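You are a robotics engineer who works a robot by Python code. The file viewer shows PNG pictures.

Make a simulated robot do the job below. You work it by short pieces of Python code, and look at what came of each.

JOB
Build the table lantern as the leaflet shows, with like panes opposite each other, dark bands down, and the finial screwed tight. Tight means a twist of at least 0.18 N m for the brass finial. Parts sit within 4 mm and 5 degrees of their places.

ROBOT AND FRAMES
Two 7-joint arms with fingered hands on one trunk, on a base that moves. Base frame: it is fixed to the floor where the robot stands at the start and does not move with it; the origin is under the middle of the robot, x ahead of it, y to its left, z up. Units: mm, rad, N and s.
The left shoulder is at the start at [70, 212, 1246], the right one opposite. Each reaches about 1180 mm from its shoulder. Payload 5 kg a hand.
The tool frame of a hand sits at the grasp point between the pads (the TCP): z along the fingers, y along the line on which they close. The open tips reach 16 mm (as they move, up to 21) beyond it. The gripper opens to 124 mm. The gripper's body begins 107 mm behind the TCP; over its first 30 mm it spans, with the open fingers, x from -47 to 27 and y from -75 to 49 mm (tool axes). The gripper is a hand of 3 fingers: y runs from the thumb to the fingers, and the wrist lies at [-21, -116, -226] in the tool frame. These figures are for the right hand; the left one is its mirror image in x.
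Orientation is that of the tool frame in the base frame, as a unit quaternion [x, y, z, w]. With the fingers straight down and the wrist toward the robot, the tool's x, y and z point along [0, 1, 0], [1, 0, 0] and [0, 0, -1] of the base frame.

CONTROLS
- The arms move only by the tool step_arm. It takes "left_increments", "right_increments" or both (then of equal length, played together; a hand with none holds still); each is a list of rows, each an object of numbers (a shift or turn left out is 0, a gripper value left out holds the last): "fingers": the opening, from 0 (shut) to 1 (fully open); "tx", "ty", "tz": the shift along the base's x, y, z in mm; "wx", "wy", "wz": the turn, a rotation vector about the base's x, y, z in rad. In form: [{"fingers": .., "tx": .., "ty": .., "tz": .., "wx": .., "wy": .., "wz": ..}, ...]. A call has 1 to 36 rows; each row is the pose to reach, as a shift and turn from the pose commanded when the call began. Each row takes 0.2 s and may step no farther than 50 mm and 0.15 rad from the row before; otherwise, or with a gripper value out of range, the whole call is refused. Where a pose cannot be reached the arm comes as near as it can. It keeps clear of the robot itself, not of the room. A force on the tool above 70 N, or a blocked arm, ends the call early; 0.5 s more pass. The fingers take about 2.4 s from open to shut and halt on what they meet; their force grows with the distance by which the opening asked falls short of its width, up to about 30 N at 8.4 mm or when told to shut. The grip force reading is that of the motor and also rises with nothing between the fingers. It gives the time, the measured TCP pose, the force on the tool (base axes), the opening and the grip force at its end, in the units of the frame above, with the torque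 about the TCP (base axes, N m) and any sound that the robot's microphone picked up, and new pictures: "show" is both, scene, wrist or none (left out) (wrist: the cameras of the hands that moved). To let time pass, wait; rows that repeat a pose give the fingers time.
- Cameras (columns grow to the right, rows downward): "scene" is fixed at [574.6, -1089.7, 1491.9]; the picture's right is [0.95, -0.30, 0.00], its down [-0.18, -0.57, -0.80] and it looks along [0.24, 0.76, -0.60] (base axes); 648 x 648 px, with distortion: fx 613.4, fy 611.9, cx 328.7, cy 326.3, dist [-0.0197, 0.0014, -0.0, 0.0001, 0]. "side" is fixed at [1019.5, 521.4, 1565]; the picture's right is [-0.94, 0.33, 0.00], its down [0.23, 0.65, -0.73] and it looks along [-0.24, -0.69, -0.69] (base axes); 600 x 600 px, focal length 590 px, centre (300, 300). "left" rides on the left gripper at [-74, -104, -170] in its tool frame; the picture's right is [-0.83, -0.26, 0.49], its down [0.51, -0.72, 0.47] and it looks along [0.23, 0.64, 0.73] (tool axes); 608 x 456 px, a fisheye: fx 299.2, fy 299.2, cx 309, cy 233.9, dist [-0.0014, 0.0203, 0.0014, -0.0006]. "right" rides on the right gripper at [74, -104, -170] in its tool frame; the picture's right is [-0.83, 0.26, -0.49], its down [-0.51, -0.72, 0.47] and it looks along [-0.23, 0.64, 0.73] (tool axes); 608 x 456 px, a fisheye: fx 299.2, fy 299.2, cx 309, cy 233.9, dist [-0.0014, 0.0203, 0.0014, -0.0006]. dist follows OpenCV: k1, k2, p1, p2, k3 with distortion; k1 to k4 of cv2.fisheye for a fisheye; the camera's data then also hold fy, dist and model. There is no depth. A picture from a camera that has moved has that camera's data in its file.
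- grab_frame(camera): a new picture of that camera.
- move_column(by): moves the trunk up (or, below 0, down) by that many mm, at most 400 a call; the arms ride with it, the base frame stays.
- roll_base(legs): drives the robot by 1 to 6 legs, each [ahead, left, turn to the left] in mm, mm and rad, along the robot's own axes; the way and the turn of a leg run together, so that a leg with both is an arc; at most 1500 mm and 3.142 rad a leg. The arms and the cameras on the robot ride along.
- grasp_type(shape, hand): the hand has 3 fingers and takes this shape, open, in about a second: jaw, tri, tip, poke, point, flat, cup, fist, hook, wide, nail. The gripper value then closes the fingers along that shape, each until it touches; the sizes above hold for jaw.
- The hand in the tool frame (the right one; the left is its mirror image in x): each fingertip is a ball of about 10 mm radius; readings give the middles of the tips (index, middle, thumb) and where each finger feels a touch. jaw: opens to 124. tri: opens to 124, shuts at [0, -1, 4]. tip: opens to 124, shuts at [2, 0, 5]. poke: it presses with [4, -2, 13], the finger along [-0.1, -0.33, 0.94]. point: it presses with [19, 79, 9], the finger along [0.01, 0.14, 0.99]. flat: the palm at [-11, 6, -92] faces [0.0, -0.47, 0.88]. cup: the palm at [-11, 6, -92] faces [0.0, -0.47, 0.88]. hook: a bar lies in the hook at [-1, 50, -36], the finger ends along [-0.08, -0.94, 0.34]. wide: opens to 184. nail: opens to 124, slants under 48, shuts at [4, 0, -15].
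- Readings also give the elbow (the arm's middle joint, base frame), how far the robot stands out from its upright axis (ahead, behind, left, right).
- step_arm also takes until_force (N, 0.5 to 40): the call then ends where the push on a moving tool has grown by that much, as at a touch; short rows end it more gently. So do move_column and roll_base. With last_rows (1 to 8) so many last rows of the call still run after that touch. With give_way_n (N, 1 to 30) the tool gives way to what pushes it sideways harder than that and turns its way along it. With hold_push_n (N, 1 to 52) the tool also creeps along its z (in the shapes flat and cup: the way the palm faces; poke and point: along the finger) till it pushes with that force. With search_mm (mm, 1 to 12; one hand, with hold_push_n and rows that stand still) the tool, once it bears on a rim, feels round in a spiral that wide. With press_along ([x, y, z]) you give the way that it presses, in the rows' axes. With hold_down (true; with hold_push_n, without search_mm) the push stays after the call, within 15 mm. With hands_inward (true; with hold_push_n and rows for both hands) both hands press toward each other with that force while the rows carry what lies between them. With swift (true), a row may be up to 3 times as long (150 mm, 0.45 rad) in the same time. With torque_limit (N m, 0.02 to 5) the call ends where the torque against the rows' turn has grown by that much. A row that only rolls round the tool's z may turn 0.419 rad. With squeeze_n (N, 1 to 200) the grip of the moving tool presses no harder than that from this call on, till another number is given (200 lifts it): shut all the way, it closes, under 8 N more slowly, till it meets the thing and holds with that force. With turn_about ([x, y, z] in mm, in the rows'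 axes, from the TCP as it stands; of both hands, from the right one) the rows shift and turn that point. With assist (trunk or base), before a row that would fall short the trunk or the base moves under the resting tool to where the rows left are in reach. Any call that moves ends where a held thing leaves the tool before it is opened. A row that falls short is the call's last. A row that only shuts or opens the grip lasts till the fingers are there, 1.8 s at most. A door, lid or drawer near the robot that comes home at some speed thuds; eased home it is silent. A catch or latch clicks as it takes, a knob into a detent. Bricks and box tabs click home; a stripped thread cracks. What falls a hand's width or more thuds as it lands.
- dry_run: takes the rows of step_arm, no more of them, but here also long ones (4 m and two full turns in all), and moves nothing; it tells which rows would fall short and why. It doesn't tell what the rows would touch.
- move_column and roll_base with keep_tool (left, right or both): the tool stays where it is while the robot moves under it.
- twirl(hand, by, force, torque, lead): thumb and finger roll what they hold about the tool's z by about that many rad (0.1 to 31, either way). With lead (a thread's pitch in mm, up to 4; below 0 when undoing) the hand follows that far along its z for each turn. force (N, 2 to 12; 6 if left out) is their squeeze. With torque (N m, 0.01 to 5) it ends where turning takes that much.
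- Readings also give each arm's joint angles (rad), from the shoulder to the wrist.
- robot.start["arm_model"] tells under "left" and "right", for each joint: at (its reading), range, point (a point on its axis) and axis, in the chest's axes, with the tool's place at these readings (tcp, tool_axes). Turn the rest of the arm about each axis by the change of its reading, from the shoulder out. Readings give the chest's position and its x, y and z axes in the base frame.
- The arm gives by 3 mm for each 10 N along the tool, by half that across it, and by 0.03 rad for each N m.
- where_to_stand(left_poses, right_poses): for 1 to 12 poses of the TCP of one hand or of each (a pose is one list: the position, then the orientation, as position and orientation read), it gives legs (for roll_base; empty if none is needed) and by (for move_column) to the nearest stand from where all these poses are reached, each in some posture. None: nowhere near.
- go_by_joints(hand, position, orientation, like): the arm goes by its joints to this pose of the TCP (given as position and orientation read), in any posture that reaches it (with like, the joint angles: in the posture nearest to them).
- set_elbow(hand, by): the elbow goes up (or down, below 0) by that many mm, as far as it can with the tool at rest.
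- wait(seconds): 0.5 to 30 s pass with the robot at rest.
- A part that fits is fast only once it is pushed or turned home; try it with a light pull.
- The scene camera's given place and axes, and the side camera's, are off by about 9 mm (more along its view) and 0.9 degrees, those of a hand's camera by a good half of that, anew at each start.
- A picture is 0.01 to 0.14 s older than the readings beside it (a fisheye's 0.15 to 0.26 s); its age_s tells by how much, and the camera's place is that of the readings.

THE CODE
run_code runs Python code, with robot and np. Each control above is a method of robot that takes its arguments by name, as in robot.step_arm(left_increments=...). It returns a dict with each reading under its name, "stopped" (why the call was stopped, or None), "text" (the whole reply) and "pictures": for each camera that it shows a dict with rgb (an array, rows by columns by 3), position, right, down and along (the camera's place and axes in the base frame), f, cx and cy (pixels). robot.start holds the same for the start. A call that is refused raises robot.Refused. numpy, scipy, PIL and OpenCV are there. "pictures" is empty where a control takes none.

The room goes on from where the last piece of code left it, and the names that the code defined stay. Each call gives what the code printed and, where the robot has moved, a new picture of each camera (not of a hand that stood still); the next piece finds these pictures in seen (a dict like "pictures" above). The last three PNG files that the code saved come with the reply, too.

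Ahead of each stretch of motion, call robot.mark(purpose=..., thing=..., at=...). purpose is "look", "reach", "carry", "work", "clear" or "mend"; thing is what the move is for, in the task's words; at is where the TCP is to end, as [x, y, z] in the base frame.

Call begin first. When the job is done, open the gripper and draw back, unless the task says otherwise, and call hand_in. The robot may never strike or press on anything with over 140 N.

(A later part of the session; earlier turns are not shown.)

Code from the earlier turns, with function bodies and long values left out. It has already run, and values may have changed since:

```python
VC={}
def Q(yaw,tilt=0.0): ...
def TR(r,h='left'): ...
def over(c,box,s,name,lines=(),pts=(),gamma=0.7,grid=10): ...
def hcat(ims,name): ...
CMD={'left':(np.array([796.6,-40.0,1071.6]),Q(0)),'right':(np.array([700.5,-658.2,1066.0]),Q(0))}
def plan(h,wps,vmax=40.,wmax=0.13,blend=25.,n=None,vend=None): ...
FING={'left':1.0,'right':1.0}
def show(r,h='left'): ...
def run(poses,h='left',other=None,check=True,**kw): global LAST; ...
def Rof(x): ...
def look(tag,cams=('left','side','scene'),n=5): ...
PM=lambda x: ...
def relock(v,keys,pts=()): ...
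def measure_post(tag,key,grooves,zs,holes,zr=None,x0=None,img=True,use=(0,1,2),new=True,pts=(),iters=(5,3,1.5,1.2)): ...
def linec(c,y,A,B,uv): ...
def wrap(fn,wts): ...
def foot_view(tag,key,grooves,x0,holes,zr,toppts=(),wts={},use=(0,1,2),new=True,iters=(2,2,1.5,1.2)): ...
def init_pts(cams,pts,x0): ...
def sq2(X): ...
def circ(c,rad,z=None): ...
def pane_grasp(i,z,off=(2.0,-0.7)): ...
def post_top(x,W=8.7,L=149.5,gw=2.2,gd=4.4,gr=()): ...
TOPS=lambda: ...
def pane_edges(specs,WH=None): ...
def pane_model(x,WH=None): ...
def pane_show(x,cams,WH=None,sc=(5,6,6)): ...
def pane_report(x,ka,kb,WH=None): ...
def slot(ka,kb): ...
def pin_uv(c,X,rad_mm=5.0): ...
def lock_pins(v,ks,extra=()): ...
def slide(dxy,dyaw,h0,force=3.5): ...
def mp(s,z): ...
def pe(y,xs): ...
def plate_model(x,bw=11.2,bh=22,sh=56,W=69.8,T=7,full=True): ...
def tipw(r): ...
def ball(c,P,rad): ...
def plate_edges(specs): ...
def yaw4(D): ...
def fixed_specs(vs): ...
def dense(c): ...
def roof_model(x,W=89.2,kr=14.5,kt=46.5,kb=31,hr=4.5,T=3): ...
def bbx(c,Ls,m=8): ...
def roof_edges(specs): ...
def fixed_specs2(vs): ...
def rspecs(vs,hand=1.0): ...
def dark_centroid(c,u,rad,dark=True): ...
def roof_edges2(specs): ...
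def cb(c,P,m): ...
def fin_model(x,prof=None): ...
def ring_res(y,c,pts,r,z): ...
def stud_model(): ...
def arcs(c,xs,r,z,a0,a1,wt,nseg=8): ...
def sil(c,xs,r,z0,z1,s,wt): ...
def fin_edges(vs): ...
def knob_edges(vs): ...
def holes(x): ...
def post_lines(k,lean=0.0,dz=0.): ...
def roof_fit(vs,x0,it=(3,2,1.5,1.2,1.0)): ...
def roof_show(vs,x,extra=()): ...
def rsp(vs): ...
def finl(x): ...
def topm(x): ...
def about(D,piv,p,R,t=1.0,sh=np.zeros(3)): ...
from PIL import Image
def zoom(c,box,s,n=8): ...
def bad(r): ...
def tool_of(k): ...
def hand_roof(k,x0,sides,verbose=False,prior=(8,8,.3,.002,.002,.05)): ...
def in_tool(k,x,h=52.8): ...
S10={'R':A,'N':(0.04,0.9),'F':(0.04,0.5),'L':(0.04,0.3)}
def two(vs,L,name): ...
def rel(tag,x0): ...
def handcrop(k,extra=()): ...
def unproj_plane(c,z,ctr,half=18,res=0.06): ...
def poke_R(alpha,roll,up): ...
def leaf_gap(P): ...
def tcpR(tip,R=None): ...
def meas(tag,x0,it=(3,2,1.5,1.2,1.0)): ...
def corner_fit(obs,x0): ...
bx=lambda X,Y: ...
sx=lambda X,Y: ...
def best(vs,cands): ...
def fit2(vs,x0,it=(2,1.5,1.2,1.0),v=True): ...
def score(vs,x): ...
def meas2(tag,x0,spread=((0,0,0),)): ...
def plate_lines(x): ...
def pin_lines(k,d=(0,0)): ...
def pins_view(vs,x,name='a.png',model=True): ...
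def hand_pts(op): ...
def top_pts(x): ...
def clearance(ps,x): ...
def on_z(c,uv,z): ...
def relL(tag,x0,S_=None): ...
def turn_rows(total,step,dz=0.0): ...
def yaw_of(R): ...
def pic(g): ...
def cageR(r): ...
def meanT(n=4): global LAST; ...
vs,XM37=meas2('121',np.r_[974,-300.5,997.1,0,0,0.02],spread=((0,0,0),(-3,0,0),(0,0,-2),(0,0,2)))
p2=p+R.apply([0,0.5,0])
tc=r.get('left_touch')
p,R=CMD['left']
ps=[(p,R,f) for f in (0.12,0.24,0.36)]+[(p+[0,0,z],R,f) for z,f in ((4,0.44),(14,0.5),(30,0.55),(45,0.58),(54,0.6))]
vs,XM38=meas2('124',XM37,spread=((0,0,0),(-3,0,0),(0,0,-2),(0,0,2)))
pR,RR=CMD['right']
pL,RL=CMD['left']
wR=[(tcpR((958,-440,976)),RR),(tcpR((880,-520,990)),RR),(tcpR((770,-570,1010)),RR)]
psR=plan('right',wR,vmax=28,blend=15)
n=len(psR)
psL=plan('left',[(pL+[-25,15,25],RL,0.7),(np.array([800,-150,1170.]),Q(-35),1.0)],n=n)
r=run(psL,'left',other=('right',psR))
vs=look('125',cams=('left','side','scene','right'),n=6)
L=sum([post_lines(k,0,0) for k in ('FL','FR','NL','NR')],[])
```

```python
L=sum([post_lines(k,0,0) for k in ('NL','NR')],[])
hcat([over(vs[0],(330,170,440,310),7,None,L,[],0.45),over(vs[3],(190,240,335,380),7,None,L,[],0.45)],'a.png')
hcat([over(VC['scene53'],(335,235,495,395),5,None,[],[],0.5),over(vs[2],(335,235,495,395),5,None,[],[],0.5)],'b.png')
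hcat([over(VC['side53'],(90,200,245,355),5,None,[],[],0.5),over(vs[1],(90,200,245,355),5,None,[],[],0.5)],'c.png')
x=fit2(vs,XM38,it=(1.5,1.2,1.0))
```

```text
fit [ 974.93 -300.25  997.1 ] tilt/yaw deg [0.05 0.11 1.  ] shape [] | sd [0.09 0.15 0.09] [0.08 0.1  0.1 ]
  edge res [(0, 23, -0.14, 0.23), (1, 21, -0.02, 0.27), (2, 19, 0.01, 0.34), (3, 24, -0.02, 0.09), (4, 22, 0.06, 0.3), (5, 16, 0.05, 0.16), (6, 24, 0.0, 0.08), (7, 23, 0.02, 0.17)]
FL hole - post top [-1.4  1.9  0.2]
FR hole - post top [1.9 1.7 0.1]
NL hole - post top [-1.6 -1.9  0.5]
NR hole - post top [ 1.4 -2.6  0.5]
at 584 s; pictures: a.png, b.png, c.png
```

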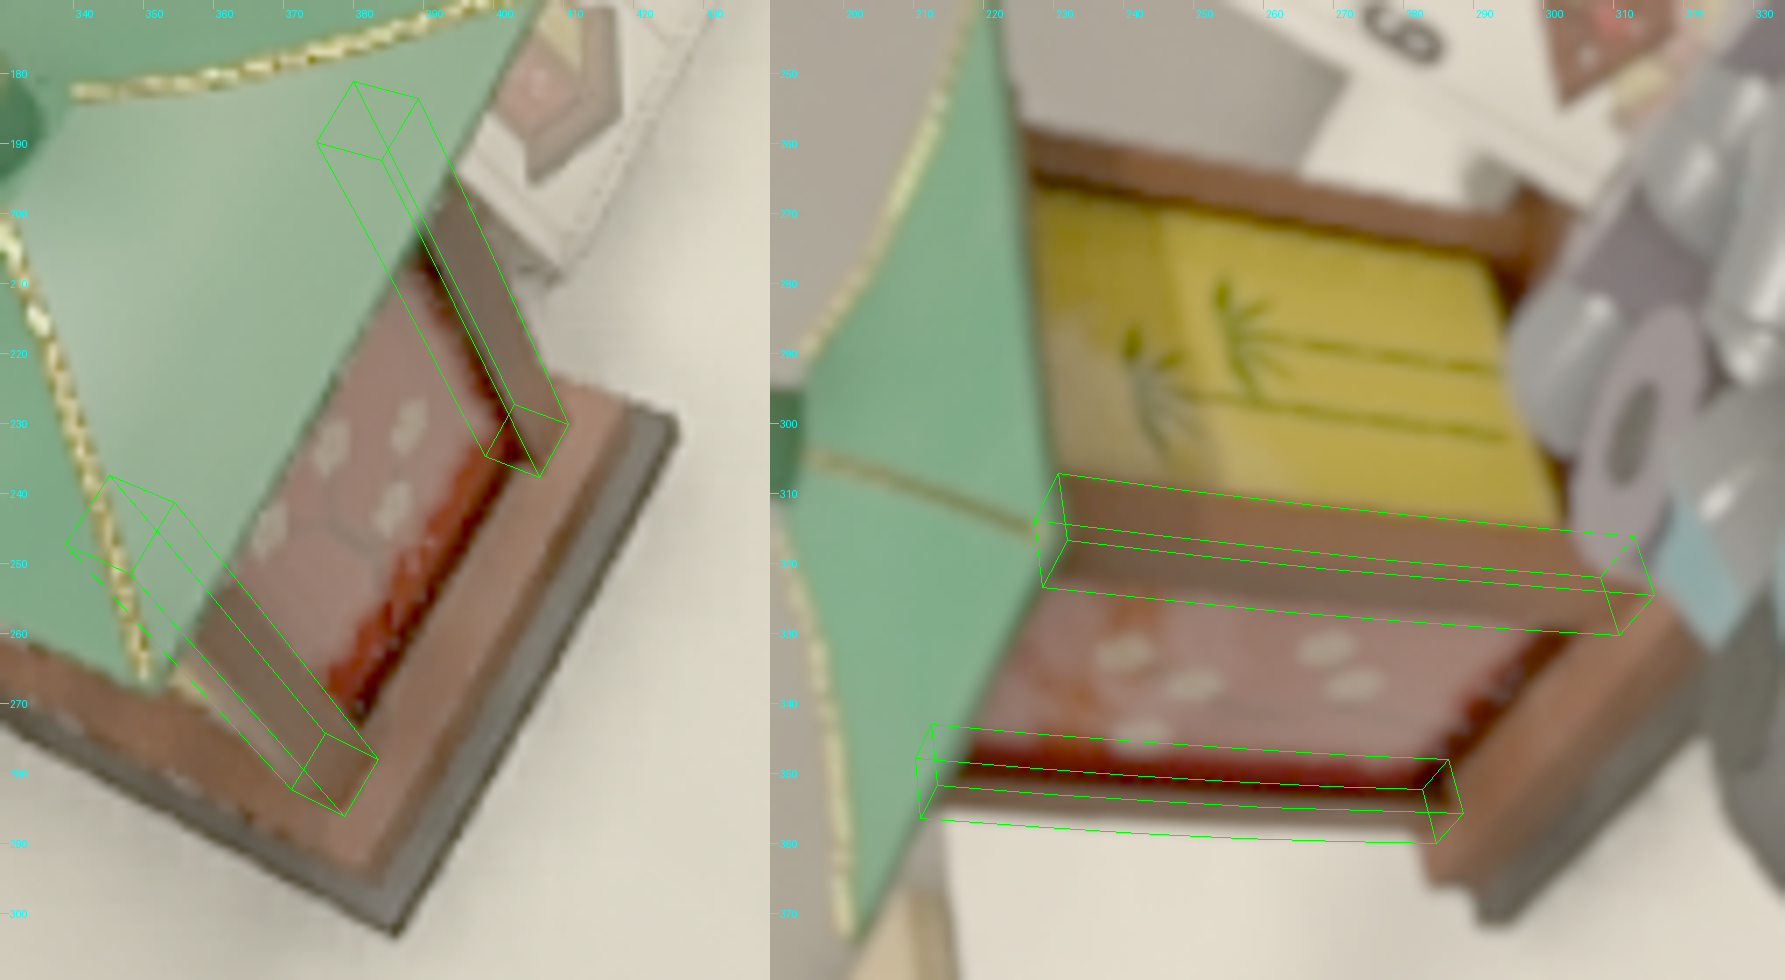

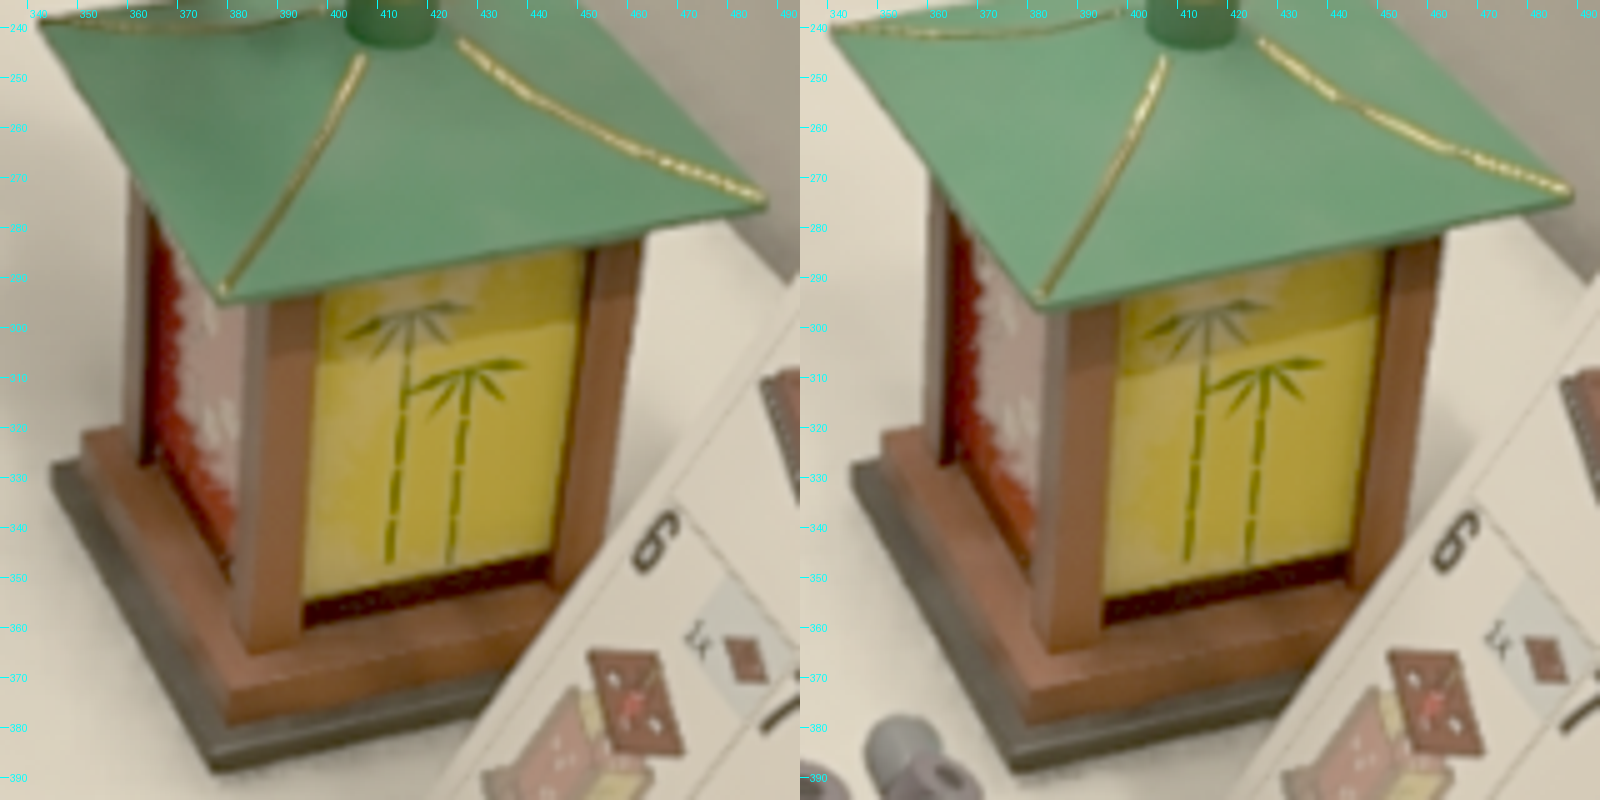

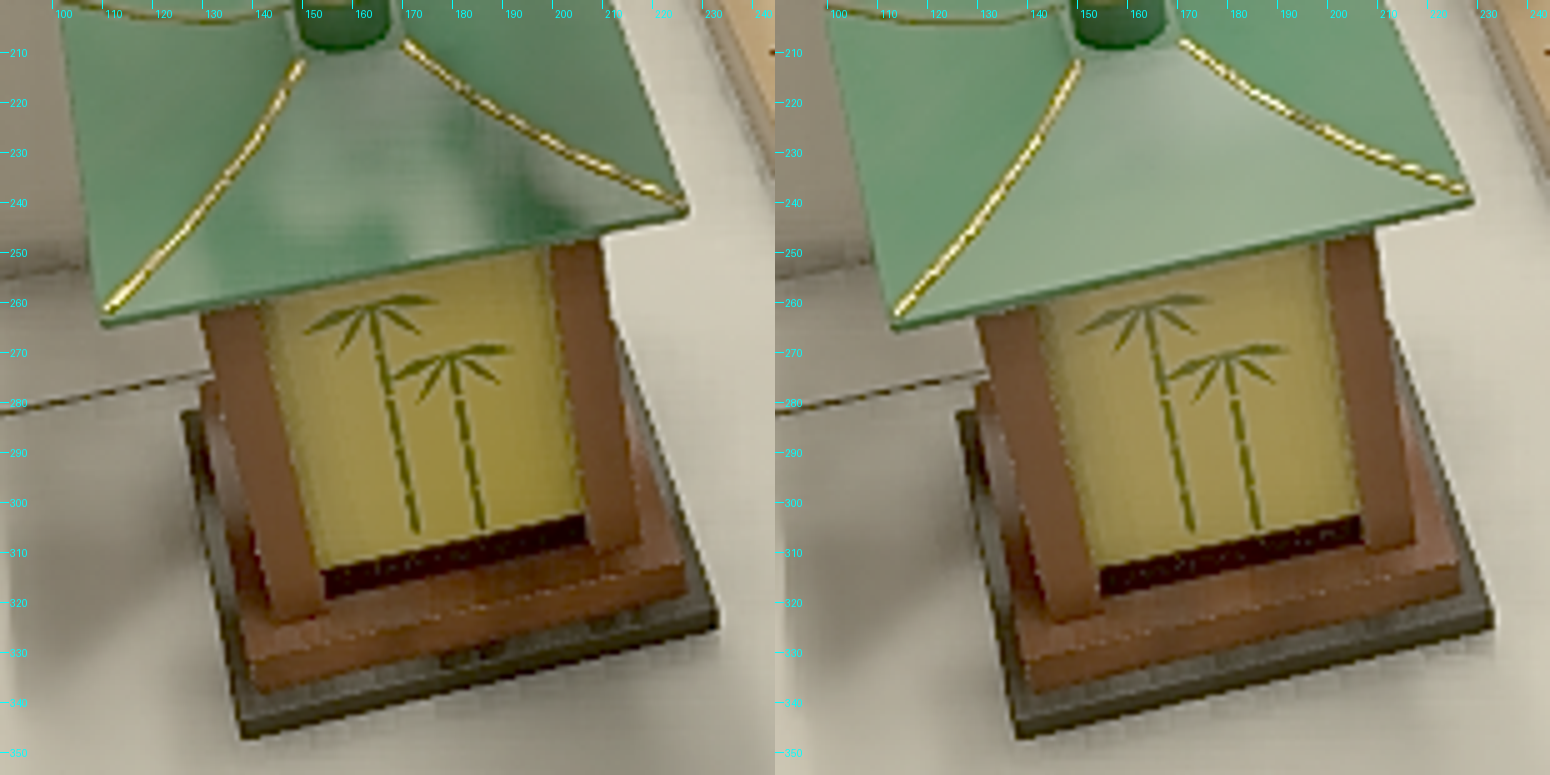

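```python
robot.mark(purpose="clear",thing="table lantern",at=[float(v) for v in CMD['right'][0]])
r=robot.grasp_type(shape='jaw',hand='right'); LAST=r; FING['right']=1.0; show(r,'right')
vs=look('126',cams=('left','side','scene','right'),n=4)
x=fit2(vs,XM38,it=(1.5,1.2,1.0))
```

```text
t 584.6 stopped: None | pos [ 772.8 -571.3 1003.2] cmd [ 772.61 -572.22 1002.5 ] rot err [-0.19  0.19 -0.09] 
   F [-0.1, -0.5, 0.9] T [0.0, 0.0, 0.01] open 114.9 grip 0.0 tips [[8.0, 67.0, 5.2], [-15.4, 66.1, 5.0], [-0.5, -68.4, 2.5]] q [0.197, 1.808, -0.433, 1.979, 1.175, 0.487, 2.129] elbow [265.9, -832.6, 1335.3]
fit [ 974.92 -300.24  997.11] tilt/yaw deg [0.05 0.12 1.  ] shape [] | sd [0.09 0.15 0.09] [0.08 0.1  0.1 ]
  edge res [(0, 23, -0.14, 0.23), (1, 21, -0.02, 0.29), (2, 19, 0.02, 0.34), (3, 24, -0.0, 0.08), (4, 22, 0.06, 0.3), (5, 17, 0.05, 0.16), (6, 24, -0.0, 0.09), (7, 23, 0.01, 0.17)]
FL hole - post top [-1.4  1.9  0.2]
FR hole - post top [1.9 1.7 0.1]
NL hole - post top [-1.7 -1.9  0.5]
NR hole - post top [ 1.4 -2.6  0.5]
at 585 s; pictures: scene, right, side
```

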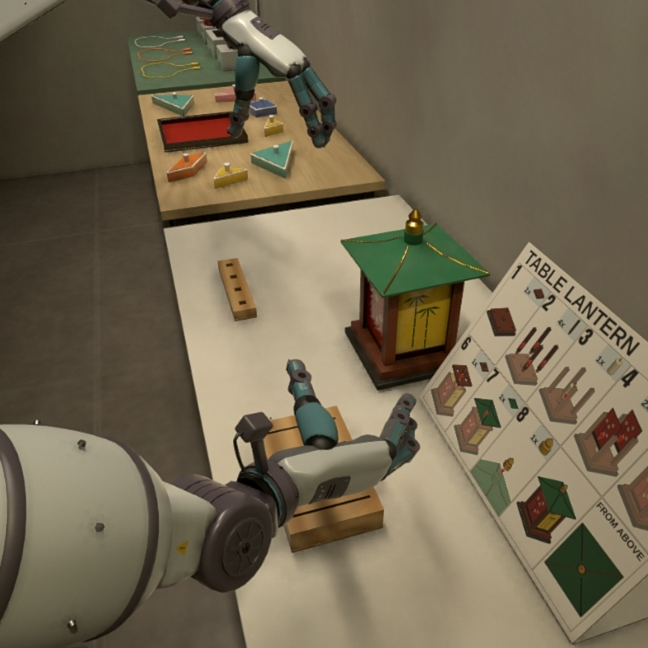

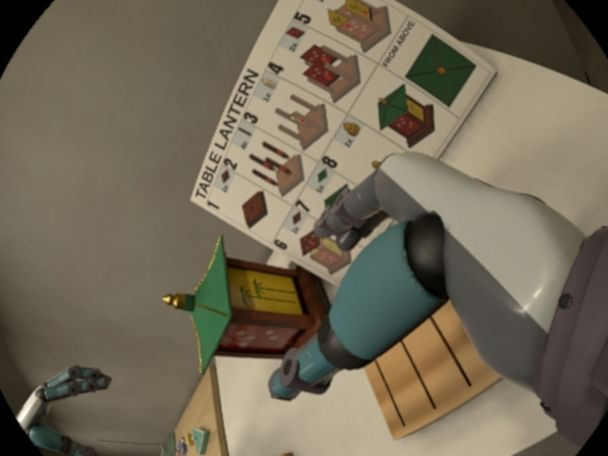

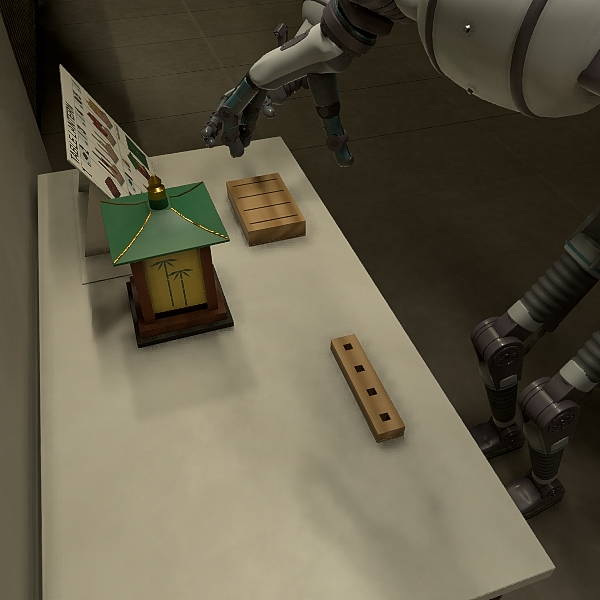

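Request:
hand_in()

```text
Handed in.
```

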